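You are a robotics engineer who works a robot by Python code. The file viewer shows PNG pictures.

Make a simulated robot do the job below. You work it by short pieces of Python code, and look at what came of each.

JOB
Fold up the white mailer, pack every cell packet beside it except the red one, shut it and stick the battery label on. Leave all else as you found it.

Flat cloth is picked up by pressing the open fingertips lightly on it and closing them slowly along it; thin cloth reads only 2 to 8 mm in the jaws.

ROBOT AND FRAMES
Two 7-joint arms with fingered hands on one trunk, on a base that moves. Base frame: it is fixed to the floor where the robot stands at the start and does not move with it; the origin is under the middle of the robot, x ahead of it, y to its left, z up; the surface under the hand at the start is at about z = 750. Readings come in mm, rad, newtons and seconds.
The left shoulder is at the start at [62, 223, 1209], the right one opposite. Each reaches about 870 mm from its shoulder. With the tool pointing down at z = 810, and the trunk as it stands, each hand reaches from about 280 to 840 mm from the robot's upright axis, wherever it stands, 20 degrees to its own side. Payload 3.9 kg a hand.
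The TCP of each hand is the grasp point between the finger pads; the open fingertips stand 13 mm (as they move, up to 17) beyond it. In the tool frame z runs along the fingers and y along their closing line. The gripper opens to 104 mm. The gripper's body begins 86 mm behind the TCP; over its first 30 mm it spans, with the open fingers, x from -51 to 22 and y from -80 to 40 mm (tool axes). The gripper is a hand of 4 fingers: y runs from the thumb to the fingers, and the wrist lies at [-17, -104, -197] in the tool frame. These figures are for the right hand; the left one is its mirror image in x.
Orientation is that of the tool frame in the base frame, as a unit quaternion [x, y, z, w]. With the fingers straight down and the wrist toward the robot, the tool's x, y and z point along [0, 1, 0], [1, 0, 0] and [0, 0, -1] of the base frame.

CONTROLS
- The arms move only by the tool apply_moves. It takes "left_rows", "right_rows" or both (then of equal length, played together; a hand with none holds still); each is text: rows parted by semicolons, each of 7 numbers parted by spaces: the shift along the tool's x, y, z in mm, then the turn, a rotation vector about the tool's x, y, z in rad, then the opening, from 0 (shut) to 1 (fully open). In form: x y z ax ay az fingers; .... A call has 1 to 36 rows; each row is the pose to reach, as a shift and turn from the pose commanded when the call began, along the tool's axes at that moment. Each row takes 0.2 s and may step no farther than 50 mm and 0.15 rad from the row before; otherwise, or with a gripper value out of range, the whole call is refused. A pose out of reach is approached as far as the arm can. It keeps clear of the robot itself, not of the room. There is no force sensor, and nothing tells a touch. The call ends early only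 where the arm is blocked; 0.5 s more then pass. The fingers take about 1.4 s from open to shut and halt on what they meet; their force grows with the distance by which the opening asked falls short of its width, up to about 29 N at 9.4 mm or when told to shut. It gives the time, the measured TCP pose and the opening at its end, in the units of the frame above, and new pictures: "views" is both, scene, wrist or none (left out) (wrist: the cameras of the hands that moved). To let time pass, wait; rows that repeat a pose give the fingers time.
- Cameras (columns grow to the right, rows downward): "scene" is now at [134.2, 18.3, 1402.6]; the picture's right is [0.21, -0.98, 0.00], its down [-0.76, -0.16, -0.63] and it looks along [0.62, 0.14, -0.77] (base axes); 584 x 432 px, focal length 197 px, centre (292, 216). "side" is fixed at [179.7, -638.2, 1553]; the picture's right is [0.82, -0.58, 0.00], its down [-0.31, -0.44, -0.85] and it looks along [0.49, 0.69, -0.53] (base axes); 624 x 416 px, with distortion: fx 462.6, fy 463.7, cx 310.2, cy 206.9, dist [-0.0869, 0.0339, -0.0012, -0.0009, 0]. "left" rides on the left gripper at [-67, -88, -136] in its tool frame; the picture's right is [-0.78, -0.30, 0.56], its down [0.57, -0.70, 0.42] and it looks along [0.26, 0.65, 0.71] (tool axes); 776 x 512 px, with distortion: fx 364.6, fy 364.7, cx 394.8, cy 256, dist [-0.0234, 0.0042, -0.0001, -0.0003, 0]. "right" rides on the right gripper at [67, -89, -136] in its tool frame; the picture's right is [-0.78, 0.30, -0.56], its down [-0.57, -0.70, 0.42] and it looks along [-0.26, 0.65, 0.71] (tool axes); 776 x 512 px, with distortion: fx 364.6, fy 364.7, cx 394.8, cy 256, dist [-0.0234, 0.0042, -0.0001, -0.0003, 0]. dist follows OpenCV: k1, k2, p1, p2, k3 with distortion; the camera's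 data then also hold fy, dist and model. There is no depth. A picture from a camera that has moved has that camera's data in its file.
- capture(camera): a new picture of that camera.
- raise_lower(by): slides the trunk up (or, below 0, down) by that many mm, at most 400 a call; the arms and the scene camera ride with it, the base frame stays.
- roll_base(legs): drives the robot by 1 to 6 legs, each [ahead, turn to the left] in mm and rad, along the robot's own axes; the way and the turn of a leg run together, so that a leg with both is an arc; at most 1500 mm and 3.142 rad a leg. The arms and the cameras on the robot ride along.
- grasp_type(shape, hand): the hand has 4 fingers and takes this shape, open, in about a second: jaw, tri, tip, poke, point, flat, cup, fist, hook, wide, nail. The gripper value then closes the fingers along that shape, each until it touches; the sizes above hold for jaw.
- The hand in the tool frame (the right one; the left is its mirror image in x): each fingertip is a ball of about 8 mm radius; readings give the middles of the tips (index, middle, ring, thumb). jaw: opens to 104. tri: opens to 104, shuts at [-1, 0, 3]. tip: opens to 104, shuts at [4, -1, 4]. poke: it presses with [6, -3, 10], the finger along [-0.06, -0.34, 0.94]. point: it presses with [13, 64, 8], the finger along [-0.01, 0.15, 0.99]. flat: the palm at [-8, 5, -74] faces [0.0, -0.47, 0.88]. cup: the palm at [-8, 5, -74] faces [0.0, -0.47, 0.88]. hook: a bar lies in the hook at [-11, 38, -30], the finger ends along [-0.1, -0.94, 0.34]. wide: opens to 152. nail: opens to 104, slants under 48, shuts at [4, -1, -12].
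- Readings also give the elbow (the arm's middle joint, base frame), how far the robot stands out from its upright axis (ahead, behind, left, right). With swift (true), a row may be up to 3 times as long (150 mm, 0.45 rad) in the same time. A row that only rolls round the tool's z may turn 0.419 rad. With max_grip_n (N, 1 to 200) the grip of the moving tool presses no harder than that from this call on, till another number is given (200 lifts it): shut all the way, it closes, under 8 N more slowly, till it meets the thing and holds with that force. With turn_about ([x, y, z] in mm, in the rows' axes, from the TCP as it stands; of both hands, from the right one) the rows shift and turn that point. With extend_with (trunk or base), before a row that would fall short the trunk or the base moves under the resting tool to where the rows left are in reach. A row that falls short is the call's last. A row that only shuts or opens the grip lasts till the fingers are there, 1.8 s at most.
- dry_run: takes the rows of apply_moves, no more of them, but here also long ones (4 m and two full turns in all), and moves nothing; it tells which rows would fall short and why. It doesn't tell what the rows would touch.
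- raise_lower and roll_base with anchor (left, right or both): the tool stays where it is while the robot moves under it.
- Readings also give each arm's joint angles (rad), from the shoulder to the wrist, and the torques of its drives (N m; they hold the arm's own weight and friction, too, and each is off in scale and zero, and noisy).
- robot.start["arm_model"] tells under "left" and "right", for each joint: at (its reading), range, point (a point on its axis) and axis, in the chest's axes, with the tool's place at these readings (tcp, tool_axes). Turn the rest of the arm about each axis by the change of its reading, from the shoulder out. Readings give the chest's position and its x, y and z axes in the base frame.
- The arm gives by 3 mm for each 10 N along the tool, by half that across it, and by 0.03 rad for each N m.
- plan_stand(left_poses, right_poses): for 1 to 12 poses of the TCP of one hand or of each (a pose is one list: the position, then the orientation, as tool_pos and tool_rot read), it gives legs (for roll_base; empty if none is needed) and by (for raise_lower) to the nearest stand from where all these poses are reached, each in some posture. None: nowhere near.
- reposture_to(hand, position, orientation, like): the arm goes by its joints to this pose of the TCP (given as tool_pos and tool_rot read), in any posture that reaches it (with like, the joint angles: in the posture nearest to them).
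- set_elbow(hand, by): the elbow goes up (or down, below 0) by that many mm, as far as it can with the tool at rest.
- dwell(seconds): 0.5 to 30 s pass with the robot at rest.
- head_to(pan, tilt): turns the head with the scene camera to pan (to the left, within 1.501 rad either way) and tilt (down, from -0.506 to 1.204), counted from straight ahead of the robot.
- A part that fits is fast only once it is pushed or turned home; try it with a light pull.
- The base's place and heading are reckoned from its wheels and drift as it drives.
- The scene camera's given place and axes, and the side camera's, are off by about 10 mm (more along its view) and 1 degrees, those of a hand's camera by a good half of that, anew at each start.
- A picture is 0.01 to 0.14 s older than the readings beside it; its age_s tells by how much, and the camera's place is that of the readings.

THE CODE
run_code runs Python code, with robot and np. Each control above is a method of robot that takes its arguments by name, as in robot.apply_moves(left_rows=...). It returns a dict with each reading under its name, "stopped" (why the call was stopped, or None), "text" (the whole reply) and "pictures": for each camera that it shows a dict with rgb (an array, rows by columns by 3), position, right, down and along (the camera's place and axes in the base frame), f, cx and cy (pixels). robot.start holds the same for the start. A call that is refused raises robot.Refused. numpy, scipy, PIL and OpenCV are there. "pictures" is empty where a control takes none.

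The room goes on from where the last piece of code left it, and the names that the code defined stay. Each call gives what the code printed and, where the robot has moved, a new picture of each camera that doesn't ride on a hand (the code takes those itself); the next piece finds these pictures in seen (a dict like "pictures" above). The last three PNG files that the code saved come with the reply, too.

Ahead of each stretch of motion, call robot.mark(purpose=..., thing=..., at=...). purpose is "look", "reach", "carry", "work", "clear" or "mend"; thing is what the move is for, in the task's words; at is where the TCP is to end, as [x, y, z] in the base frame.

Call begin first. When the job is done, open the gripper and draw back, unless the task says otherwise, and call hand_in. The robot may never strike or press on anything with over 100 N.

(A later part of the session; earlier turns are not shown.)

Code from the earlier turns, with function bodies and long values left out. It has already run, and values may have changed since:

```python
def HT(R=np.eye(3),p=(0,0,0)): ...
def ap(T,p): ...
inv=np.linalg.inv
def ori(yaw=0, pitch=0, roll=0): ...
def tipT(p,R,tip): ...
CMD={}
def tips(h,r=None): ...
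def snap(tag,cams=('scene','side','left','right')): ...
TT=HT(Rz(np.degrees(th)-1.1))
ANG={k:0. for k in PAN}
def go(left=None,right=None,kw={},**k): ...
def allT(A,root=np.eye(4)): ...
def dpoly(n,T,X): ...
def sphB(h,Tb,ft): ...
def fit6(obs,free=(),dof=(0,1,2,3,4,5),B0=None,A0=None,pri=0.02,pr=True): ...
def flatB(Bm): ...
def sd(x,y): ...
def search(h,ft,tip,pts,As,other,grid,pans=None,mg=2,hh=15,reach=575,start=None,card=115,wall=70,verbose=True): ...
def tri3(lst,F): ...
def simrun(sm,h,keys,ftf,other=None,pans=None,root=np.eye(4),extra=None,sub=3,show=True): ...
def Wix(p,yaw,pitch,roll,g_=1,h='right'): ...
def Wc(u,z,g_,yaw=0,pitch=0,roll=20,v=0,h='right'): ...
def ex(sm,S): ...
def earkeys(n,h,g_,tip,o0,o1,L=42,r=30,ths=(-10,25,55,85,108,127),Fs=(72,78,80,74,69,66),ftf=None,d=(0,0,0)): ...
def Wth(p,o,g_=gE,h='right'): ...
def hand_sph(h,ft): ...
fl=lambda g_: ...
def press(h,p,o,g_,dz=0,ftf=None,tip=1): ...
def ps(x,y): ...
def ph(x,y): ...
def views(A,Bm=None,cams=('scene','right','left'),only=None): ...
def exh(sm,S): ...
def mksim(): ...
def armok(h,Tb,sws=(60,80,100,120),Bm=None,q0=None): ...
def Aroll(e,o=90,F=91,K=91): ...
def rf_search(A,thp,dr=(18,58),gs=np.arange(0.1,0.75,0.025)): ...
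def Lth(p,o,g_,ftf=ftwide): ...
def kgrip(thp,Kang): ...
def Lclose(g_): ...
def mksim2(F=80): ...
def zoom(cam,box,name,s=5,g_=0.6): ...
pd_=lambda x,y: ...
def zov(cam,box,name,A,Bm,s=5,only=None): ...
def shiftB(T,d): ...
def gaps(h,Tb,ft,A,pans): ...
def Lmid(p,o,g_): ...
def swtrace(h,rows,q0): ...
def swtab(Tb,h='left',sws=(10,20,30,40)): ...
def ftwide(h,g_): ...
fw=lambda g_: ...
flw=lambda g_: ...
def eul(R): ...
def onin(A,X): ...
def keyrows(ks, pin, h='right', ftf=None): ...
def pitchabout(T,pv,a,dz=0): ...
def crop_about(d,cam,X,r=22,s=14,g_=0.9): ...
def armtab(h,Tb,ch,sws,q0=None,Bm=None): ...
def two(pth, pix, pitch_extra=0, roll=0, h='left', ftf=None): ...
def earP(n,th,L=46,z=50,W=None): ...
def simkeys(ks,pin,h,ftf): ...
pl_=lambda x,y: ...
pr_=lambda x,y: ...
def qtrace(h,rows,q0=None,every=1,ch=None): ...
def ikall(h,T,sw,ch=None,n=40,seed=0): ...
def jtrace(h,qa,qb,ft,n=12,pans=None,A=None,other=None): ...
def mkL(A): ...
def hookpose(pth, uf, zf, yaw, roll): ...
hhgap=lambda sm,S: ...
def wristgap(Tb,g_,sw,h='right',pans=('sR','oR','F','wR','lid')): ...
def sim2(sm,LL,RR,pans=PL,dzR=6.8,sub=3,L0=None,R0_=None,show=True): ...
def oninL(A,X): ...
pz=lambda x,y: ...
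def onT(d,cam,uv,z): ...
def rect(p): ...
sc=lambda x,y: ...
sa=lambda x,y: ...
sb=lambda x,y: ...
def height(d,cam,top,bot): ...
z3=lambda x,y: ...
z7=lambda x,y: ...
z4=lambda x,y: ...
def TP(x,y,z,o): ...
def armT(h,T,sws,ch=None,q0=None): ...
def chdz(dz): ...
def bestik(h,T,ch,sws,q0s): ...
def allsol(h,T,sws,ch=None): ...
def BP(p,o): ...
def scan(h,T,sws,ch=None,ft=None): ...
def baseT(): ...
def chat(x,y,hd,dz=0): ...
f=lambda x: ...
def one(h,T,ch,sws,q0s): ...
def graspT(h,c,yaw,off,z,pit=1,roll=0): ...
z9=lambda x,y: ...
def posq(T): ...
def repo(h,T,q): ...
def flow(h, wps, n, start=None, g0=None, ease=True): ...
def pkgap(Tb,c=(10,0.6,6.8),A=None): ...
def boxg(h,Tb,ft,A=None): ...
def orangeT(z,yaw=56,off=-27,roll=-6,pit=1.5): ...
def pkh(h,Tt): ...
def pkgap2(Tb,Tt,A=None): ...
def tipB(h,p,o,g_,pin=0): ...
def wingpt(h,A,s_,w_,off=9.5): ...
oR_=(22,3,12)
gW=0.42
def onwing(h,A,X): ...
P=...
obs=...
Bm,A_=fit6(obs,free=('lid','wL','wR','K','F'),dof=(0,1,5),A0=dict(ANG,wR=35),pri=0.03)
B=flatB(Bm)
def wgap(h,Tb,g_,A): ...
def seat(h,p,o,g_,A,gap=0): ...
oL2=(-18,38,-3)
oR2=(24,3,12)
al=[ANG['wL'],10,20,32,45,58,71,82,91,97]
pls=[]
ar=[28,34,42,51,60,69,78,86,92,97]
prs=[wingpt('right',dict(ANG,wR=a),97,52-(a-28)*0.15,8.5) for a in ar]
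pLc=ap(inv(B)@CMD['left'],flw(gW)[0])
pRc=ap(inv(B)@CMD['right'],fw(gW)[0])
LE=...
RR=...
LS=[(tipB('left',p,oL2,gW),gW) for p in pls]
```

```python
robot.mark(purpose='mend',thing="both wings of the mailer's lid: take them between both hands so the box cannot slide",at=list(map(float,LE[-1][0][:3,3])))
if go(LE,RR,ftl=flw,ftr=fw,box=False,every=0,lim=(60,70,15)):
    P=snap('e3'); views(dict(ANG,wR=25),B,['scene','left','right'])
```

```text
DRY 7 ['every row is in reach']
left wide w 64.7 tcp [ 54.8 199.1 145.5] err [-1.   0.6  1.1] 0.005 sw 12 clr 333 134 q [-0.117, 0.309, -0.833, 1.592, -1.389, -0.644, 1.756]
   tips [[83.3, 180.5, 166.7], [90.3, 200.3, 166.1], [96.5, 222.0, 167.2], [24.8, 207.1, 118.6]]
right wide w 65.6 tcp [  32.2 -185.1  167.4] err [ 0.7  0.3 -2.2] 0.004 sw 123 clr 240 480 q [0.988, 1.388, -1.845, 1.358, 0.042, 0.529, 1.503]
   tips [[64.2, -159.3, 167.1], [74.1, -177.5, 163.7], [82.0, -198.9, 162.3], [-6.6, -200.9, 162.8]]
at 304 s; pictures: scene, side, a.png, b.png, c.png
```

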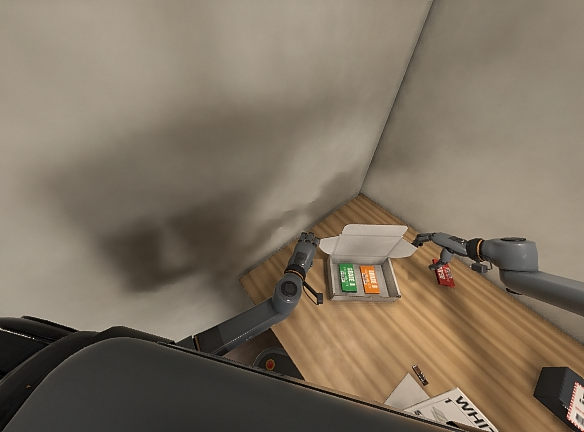

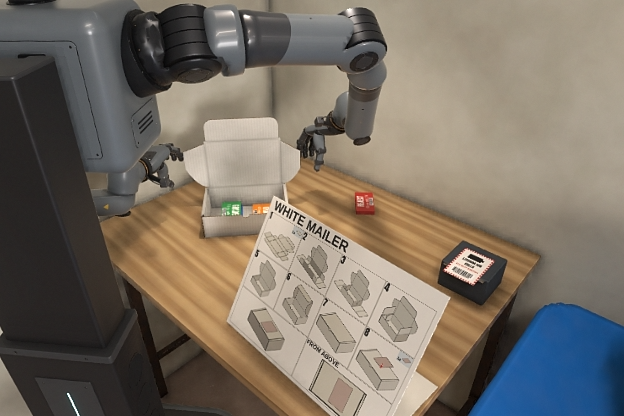

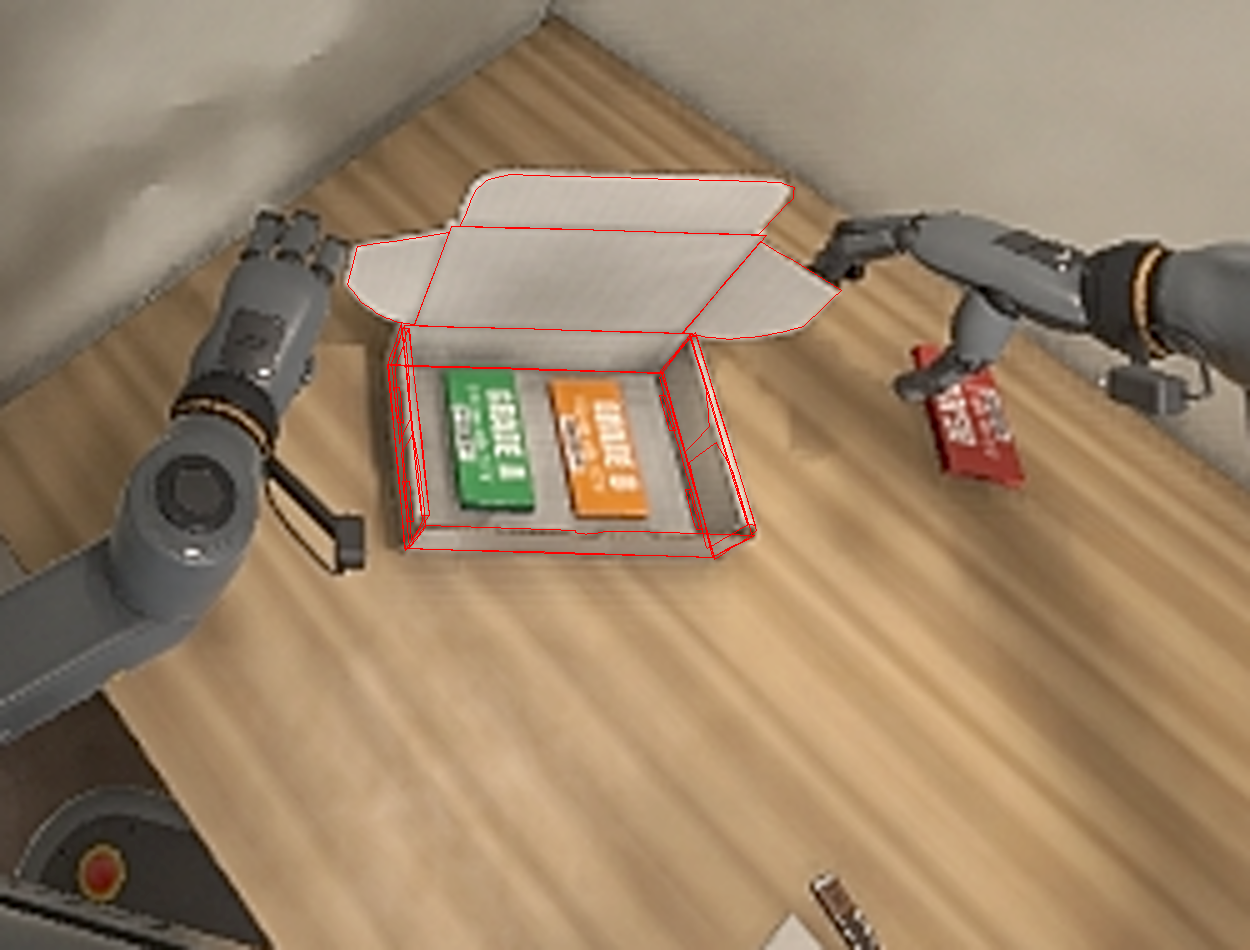

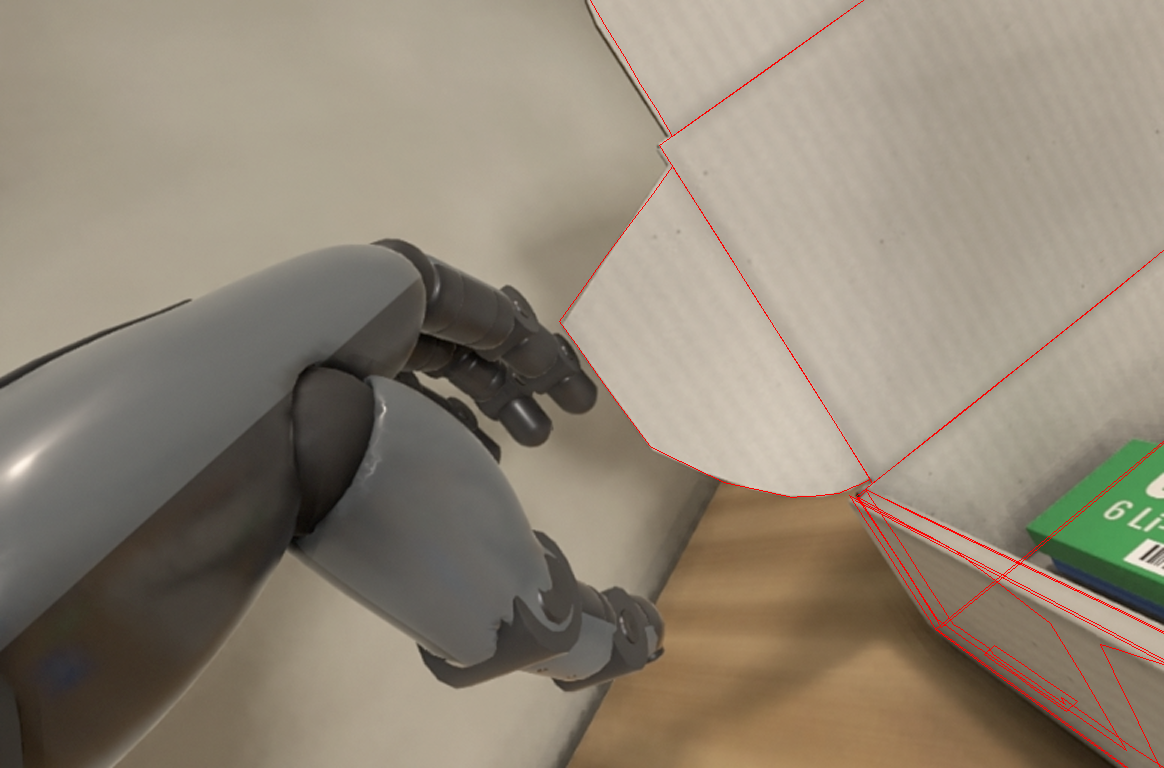

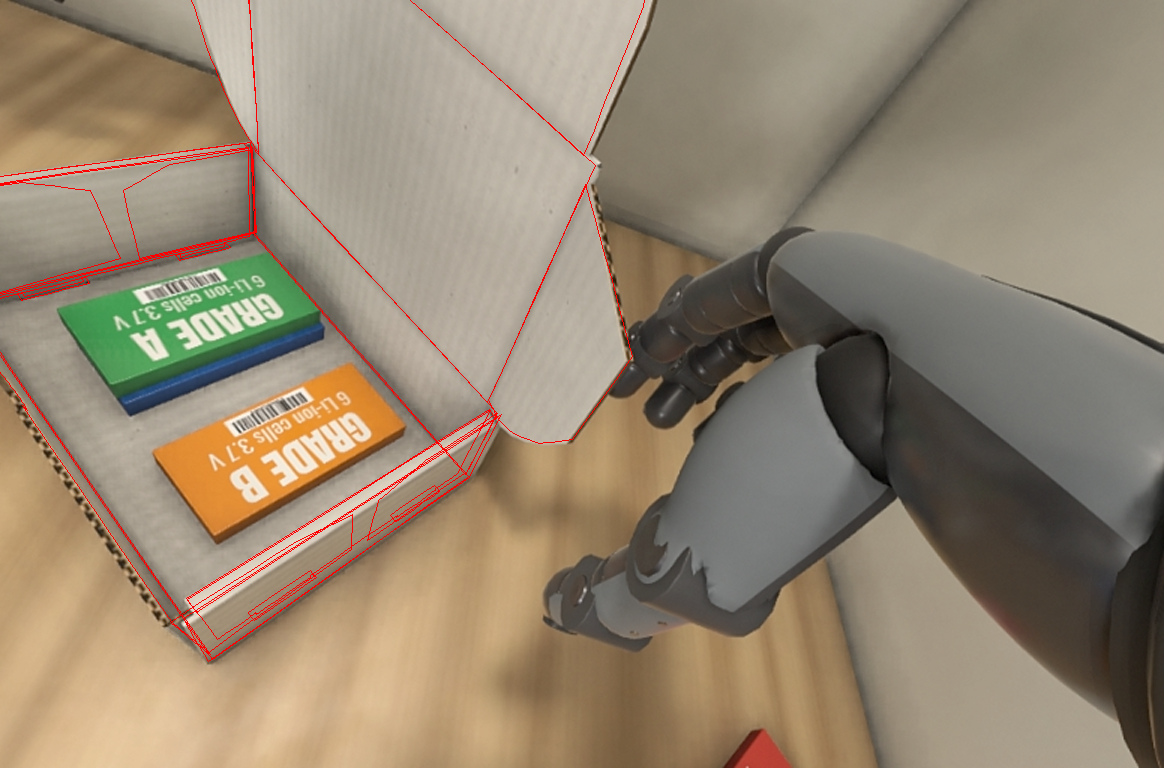

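```python
dL=np.array([3.0,-2.5,-0.5]); dR=np.array([0,0,1.5])
LE=[(tipB('left',pls[0]+dL+[-1,0,0],oL2,gW),gW)]+[(tipB('left',p+dL,oL2,gW),gW) for p in pls[1:5]]
RR=[(tipB('right',p+dR,oR2,gW),gW) for p in prs[:5]]
robot.mark(purpose='work',thing="fold both wings of the mailer's lid in",at=list(map(float,tipB('left',pls[-1],oL2,gW)[:3,3])))
if go(LE,RR,ftl=flw,ftr=fw,box=False,every=0,lim=(60,70,15)):
    P=snap('e4'); views(dict(ANG,wR=60,wL=45),B,['scene','left','right'])
```

```text
DRY 5 ['every row is in reach']
left wide w 64.8 tcp [ 18.4 175.1 143.9] err [1.3 1.  0.5] 0.005 sw 4 clr 293 154 q [-0.161, 0.265, -0.897, 1.595, -1.45, -0.707, 1.759]
   tips [[46.9, 156.5, 165.1], [54.0, 176.3, 164.5], [60.1, 198.1, 165.6], [-11.6, 183.0, 117.0]]
right wide w 63.9 tcp [   7.  -163.9  169.9] err [-0.4 -0.1 -1. ] 0.006 sw 123 clr 221 484 q [0.956, 1.471, -1.819, 1.522, 0.028, 0.442, 1.48]
   tips [[39.8, -138.2, 170.6], [48.8, -156.4, 166.2], [56.7, -177.8, 164.7], [-31.9, -179.8, 165.3]]
at 305 s; pictures: scene, side, a.png, b.png, c.png
```

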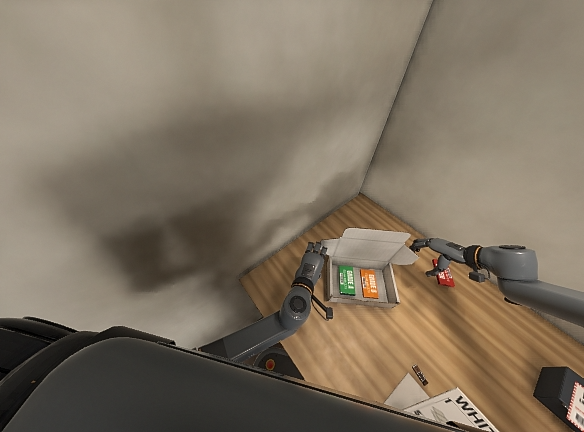

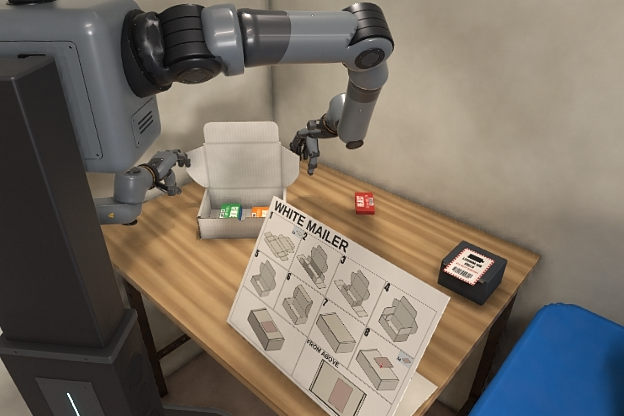

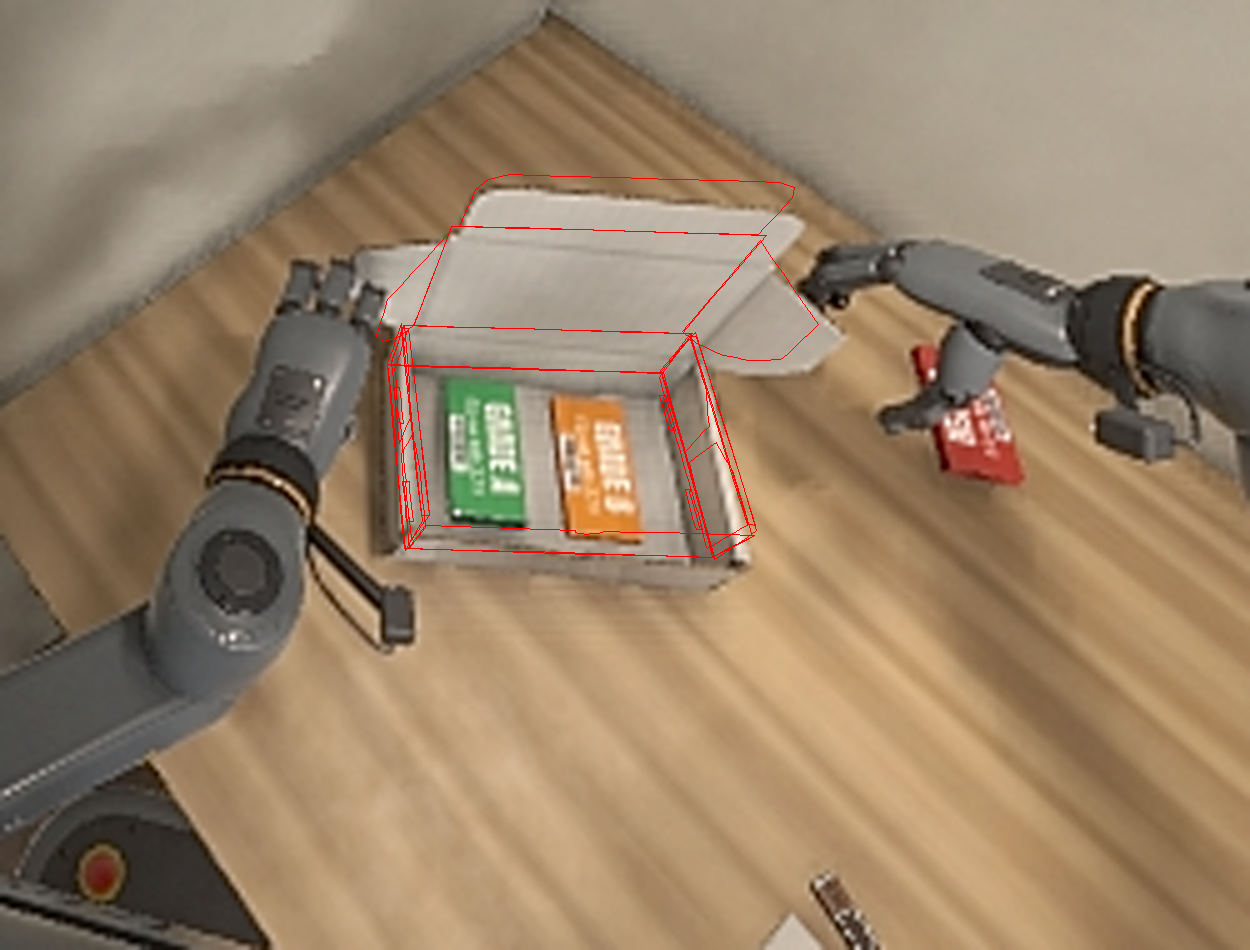

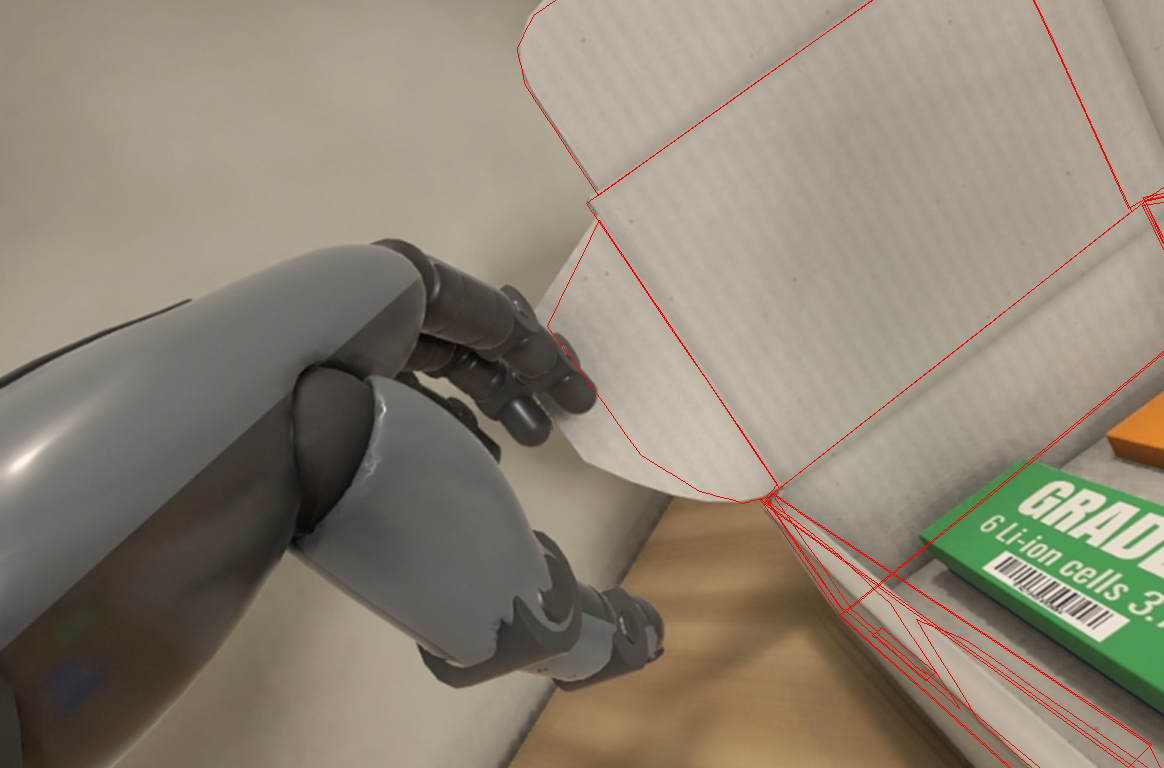

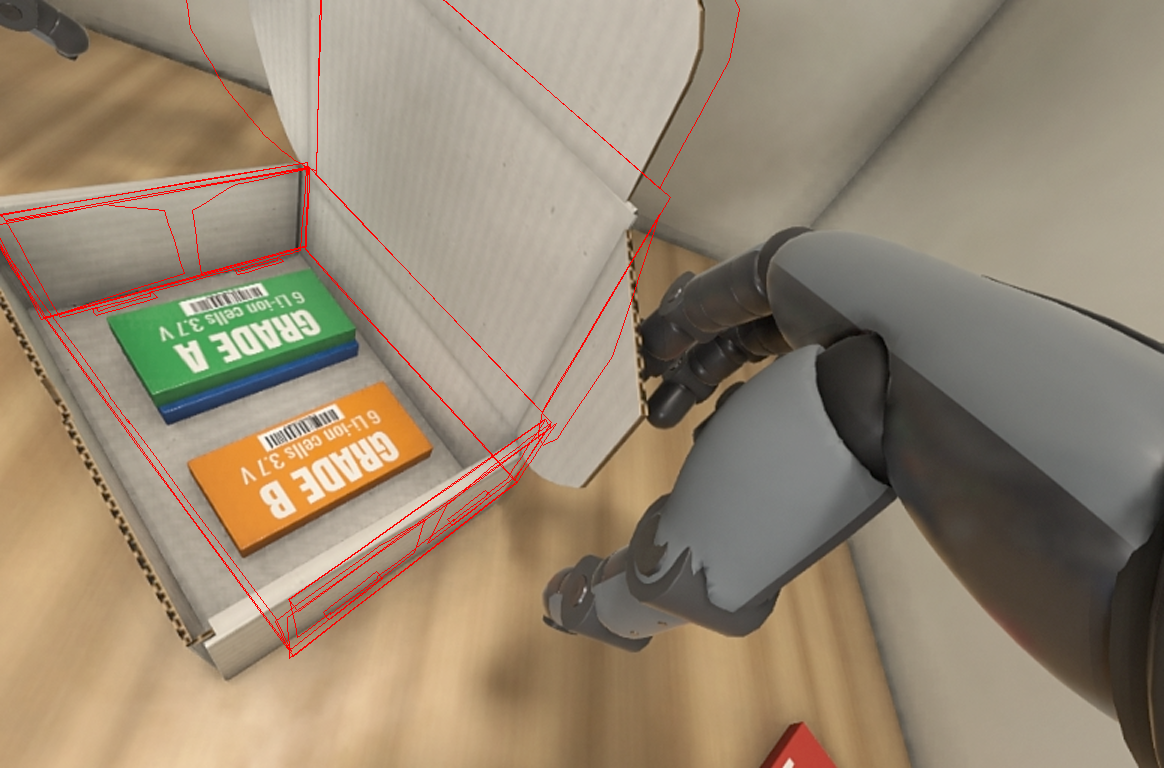

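```python
obs=[(P,'left','lid',(294,107.5),ph(586,202)),(P,'left','wL',(213,169),ph(583,461)),(P,'left','lid',(147,107.5),ph(773,492)),
     (P,'right','lid',(294,-107.5),ph(636,210)),(P,'right','wR',(267,-169),ph(645,414)),(P,'right','wR',(213,-169),ph(582,487)),(P,'right','floor',(-76,-118),ph(226,681)),(P,'right','F',(-146.5,-115.5),ph(187,642)),(P,'right','lid',(147,107.5),ph(309,172)),(P,'right','floor',(74.5,110.7),ph(301,253)),
     (P,'scene','wR',(267,-169),ps(845,338)),(P,'scene','floor',(-76,118),ps(392,558)),(P,'scene','floor',(-76,-118),ps(708,589)),(P,'scene','F',(-146,-116),ps(750,566)),(P,'scene','wL',(267,169),ps(357,248))]
Bm,A_=fit6(obs,free=('lid','wL','wR','K','F'),dof=(0,1,5),A0=dict(ANG,wR=35),pri=0.03)
print(onwing('right',A_,ap(inv(Bm),tips('right'))[0]),onwing('left',A_,ap(inv(Bm),tips('left'))))
views(A_,Bm,['scene','left','right']); print(ap(inv(TT),Bm[:3,3]),np.degrees(np.arctan2(*(inv(TT)@Bm)[[1,0],0])))
```

```text
pose [-15.3   5.8   0.    0.    0.   -4.3] {'lid': 6.6, 'wL': 4.6, 'wR': 30.8, 'K': 85.9, 'F': 86.0} res [ 2.7 -1.8  0.7 -1.   6.4 -2.8 -3.2  0.7 -1.1 -3.8  1.  -4.  -0.9 -3.3 -0.1 -0.4  1.4  1.4 -1.7  2.1  0.9 -0.8 -0.4 -0.2 -0.   0.5 -0.4  1.1  0.   1.1]
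[[98.3, 32.7, 7.5]] [[93.5, 49.4, -21.8], [92.6, 69.2, -14.8], [93.6, 90.9, -8.5], [48.1, 76.3, -82.3]]
[723.6 214.9 801. ] 44.576935002287826
at 305 s; pictures: a.png, b.png, c.png
```

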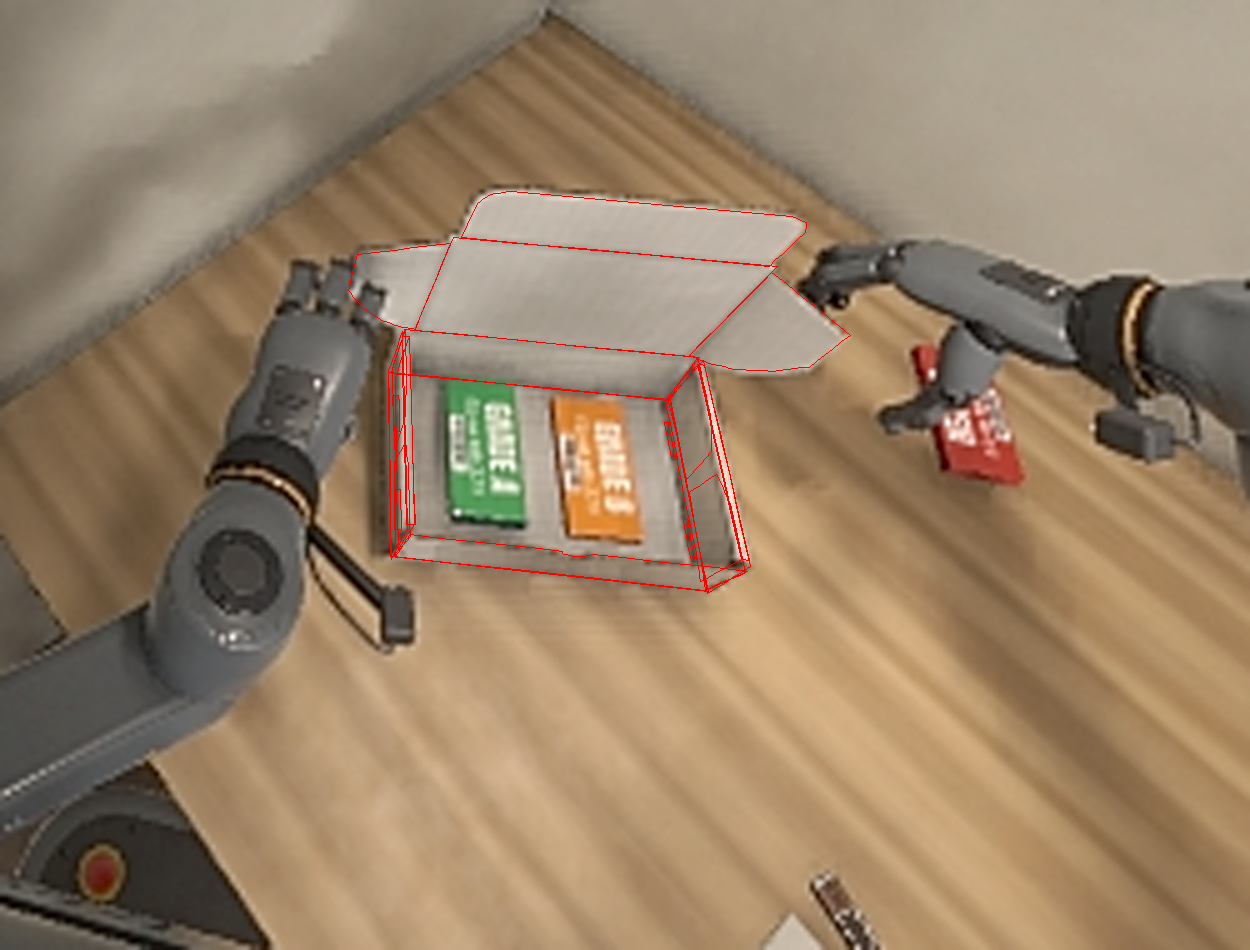

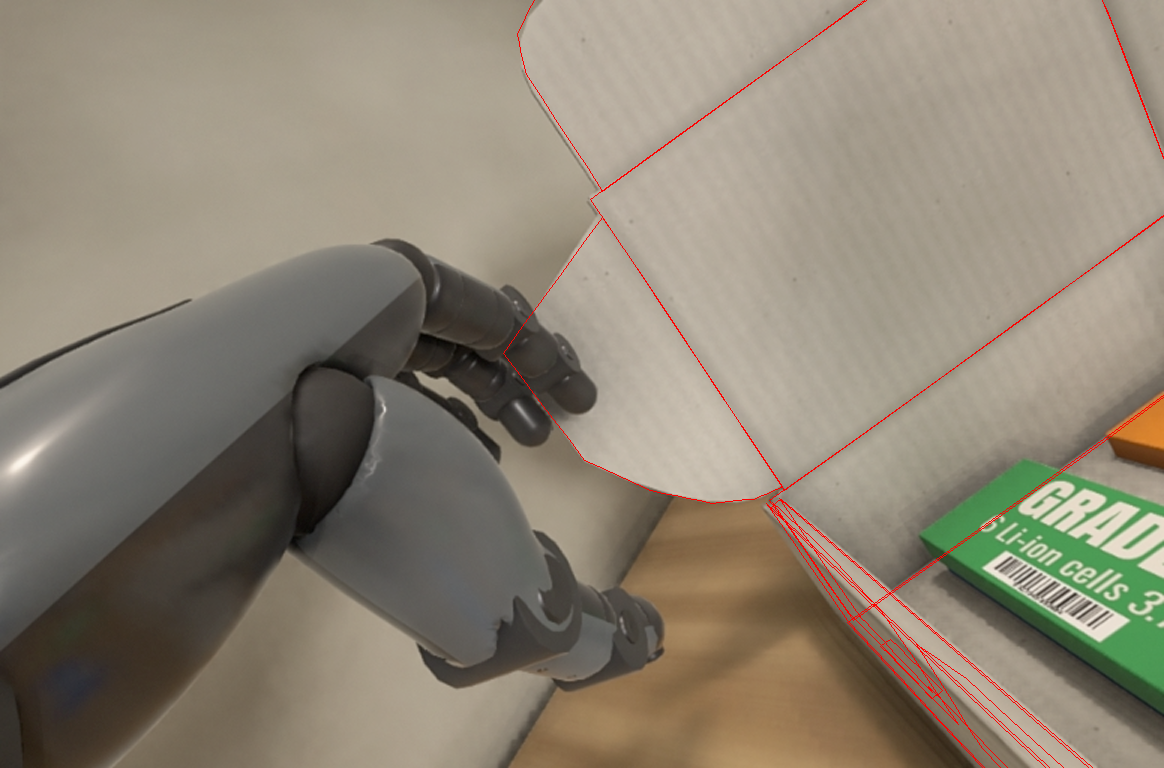

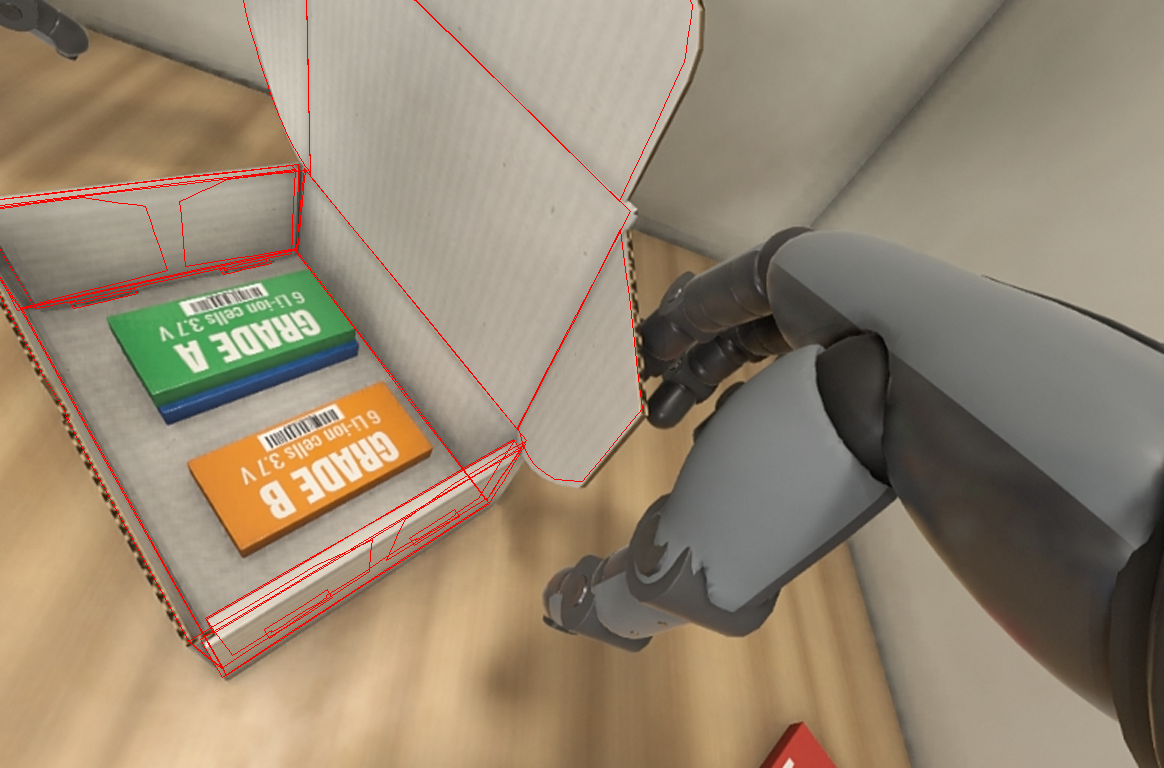

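```python
B=flatB(Bm@HT(np.eye(3),np.array([1.0,0,0]))); ANG.update({k:A_[k] for k in ('lid','wL','wR','K','F')}); ANG.update(K=87,lid=4.5,wL=3)
print(eul((inv(B)@CMD['left'])[:3,:3]),eul((inv(B)@CMD['right'])[:3,:3]),ap(inv(B)@CMD['left'],flw(gW)).round(),ap(inv(B)@CMD['right'],fw(gW)).round())
oH=(-3,40,0)
for vt in np.arange(-10,20,0.5):
    Tb=tipT((vt,115,83.3),ori(*oH),flw(gW)[3]); gp=gaps('left',Tb,flw(gW),ANG,['lid','wL'])[0]
    if min(gp['lid'][0],gp['wL'][0])<2.2: break
print(vt,gp,ap(Tb,flw(gW)).round())
LE=flow('left',[(tipB('left',(vt-12,140,104),(-8,39,-2),gW,3),gW),(tipB('left',(vt-1.5,115.5,92),oH,gW,3),gW)],5)
oR2=(27,3,12)
RR=flow('right',[(tipB('right',wingpt('right',dict(ANG,wR=23),95,36,10.5),oR2,gW),gW),(tipB('right',wingpt('right',dict(ANG,wR=23),84,50,11),oR2,gW),gW)],5)
for (T,g_),(T2,g2) in zip(LE,RR): print(ap(inv(B)@T,flw(g_)[3]).round(),boxg('left',inv(B)@T,flw(g_)),boxg('right',inv(B)@T2,fw(g2),dict(ANG,wR=24)))
qtrace('left',LE,every=5)
robot.mark(purpose='mend',thing='left side wall of the white mailer: pin the box so it cannot slide',at=list(map(float,LE[-1][0][:3,3])))
if go(LE,RR,ftl=flw,ftr=fw,box=False,every=0,lim=(60,70,15)):
    P=snap('e5'); views(dict(ANG,wR=25),B,['scene','left','right'])
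```

```text
(np.float64(-13.7), np.float64(38.0), np.float64(-3.0)) (np.float64(28.3), np.float64(3.0), np.float64(12.0)) [[ 49. 154. 165.]
 [ 55. 174. 164.]
 [ 57. 196. 166.]
 [-12. 176. 116.]] [[  64. -140.  171.]
 [  75. -158.  167.]
 [  85. -177.  166.]
 [  -2. -186.  166.]]
2.0 {'lid': (4.2, 9), 'wL': (1.8, 19)} [[ 64. 102. 134.]
 [ 66. 123. 134.]
 [ 64. 145. 137.]
 [  2. 115.  83.]]
left max step 18 mm 0.055 rad
right max step 7 mm 0.014 rad
[-12. 167. 114.] ('wL', (10.0, 19)) ('wR', (-2.6, 9))
[-11. 149. 107.] ('wL', (9.0, 29)) ('wR', (2.3, 9))
[ -8. 132. 101.] ('wL', (8.5, 29)) ('wR', (3.6, 9))
[ -3. 121.  95.] ('wL', (5.3, 29)) ('wR', (3.4, 9))
[  1. 116.  92.] ('wL', (3.0, 19)) ('wR', (2.6, 9))
4 e0 sw-4 card208 wall192 elbw199 [-0.04, -0.03, -0.93, 1.22, -1.59, -0.96, 1.85]
DRY 5 ['every row is in reach']
left wide w 64.8 tcp [ 29.1 116.5 120.2] err [-1.4  2.6 -0.1] 0.005 sw -4 clr 209 192 q [-0.044, -0.021, -0.93, 1.22, -1.592, -0.967, 1.855]
   tips [[60.7, 104.8, 142.1], [62.3, 125.8, 142.6], [62.5, 148.3, 144.8], [-0.9, 117.7, 92.2]]
right wide w 65.2 tcp [  37.1 -184.9  156.3] err [ 0.1  0.  -0.1] 0.005 sw 124 clr 220 496 q [0.911, 1.436, -1.798, 1.443, 0.072, 0.466, 1.447]
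   tips [[68.6, -157.9, 156.0], [78.6, -175.3, 152.7], [87.5, -196.2, 151.3], [-0.9, -202.6, 151.7]]
at 307 s; pictures: scene, side, a.png, b.png, c.png
```

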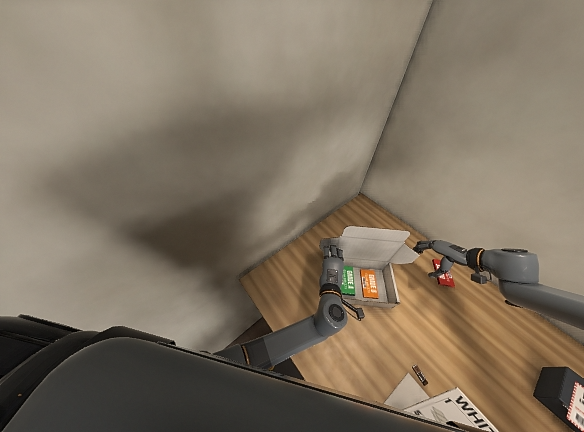

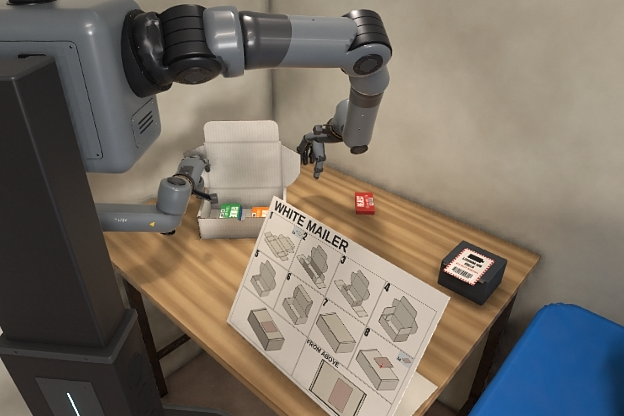

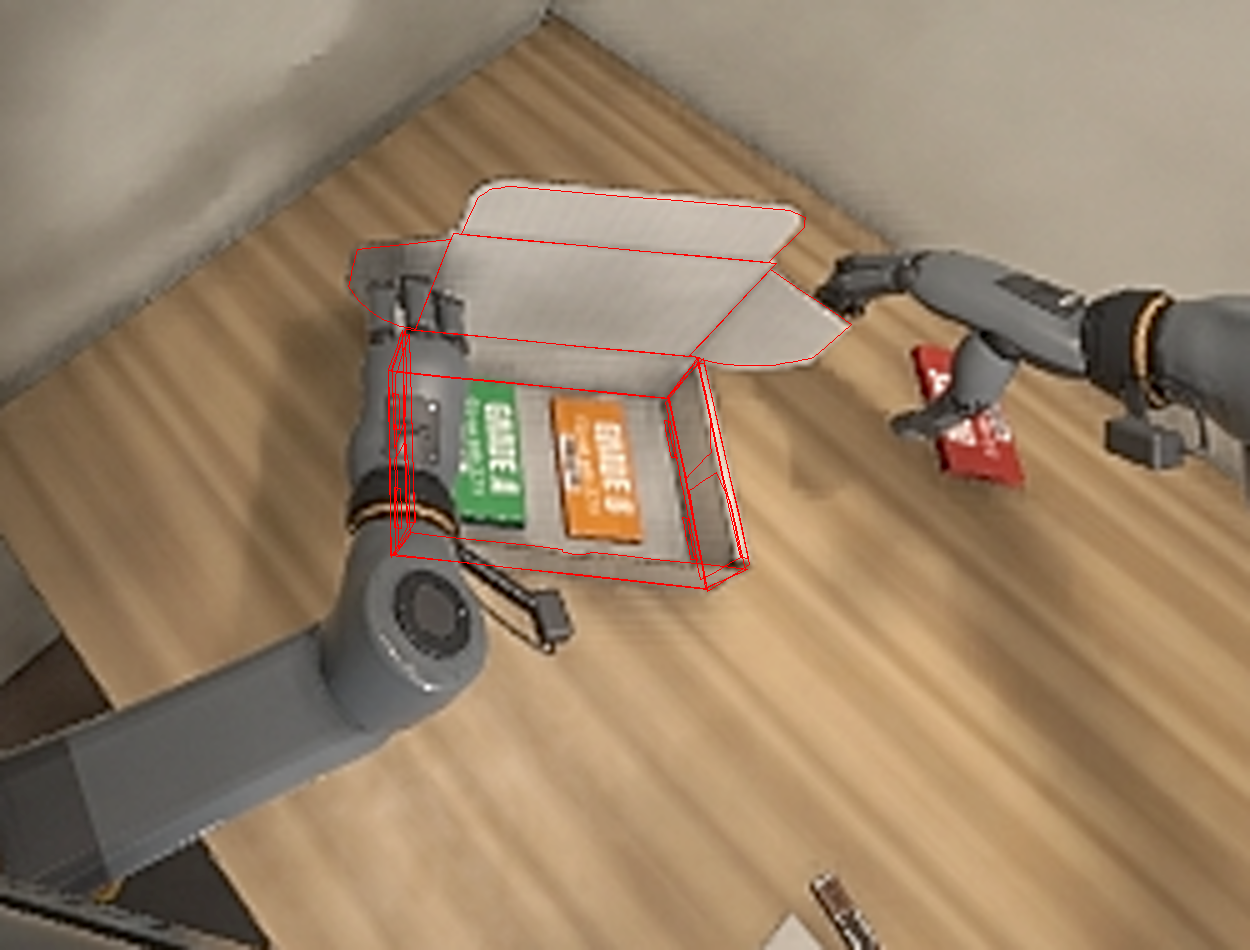

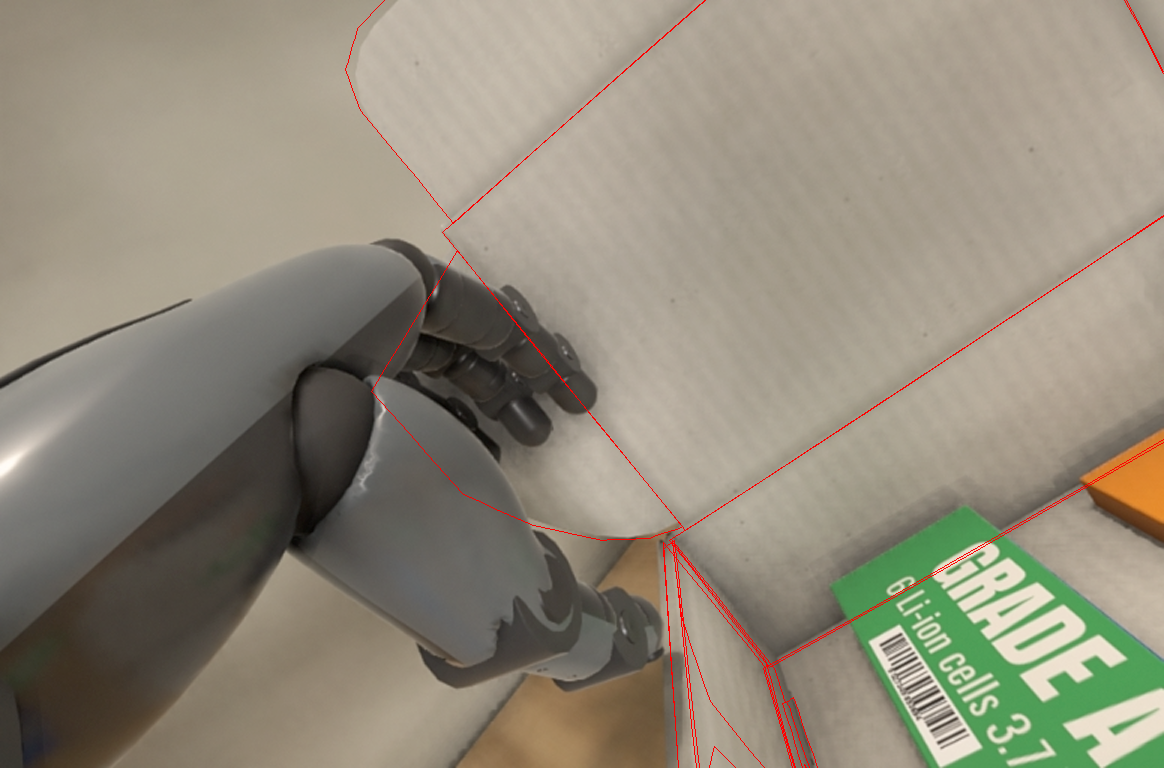

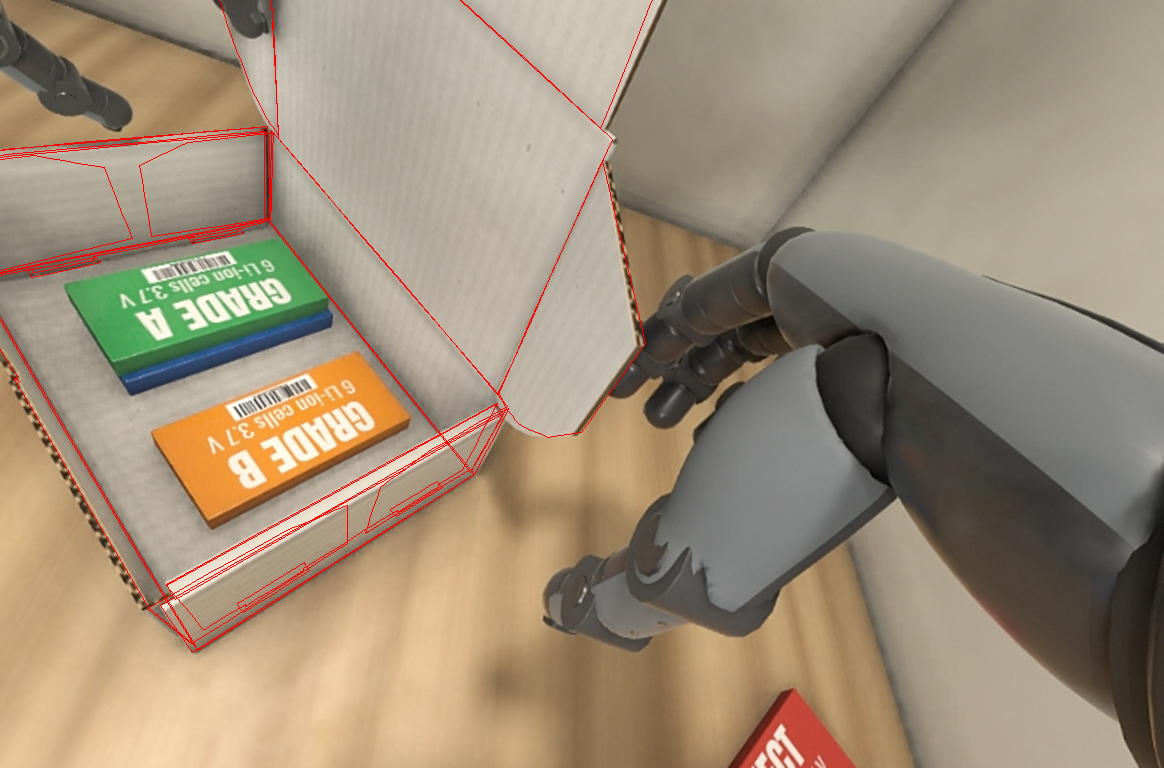

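```python
LE=[(tipB('left',p,oH,gW,3),gW) for p in ((vt+0.5,114.3,85),(vt+1,114.2,80),(vt+1,114.2,77))]
RR=[(CMD['right'],gW)]*3+[(tipB('right',wingpt('right',dict(ANG,wR=a),84,w_,9),oR2,gW),gW) for a,w_ in ((33,50),(46,49),(60,47.5),(74,46),(87,44.5),(98,43),(106,42))]
robot.mark(purpose='work',thing="fold the right wing of the mailer's lid in, the box pinned by the left thumb",at=list(map(float,RR[-1][0][:3,3])))
if go(LE,RR,ftl=flw,ftr=fw,box=False,every=0,lim=(60,70,15)):
    P=snap('e6'); views(dict(ANG,wR=106),B,['scene','left','right'])
```

```text
DRY 10 ['every row is in reach']
left wide w 66.0 tcp [ 33.4 110.2 110.2] err [ 0.4 -2.4  4.9] 0.005 sw 0 clr 204 189 q [0.016, -0.016, -0.974, 1.161, -1.541, -1.004, 1.895]
   tips [[65.0, 98.6, 132.0], [66.6, 119.5, 132.4], [66.9, 142.1, 134.6], [6.5, 112.6, 82.8]]
right wide w 65.1 tcp [   0.9 -131.8  155.7] err [-2.7 -0.2  0.1] 0.008 sw 122 clr 173 484 q [0.829, 1.52, -1.728, 1.707, 0.079, 0.278, 1.395]
   tips [[32.5, -105.0, 155.4], [42.4, -122.4, 152.0], [51.3, -143.4, 150.6], [-37.1, -149.4, 151.1]]
at 309 s; pictures: scene, side, a.png, b.png, c.png
```

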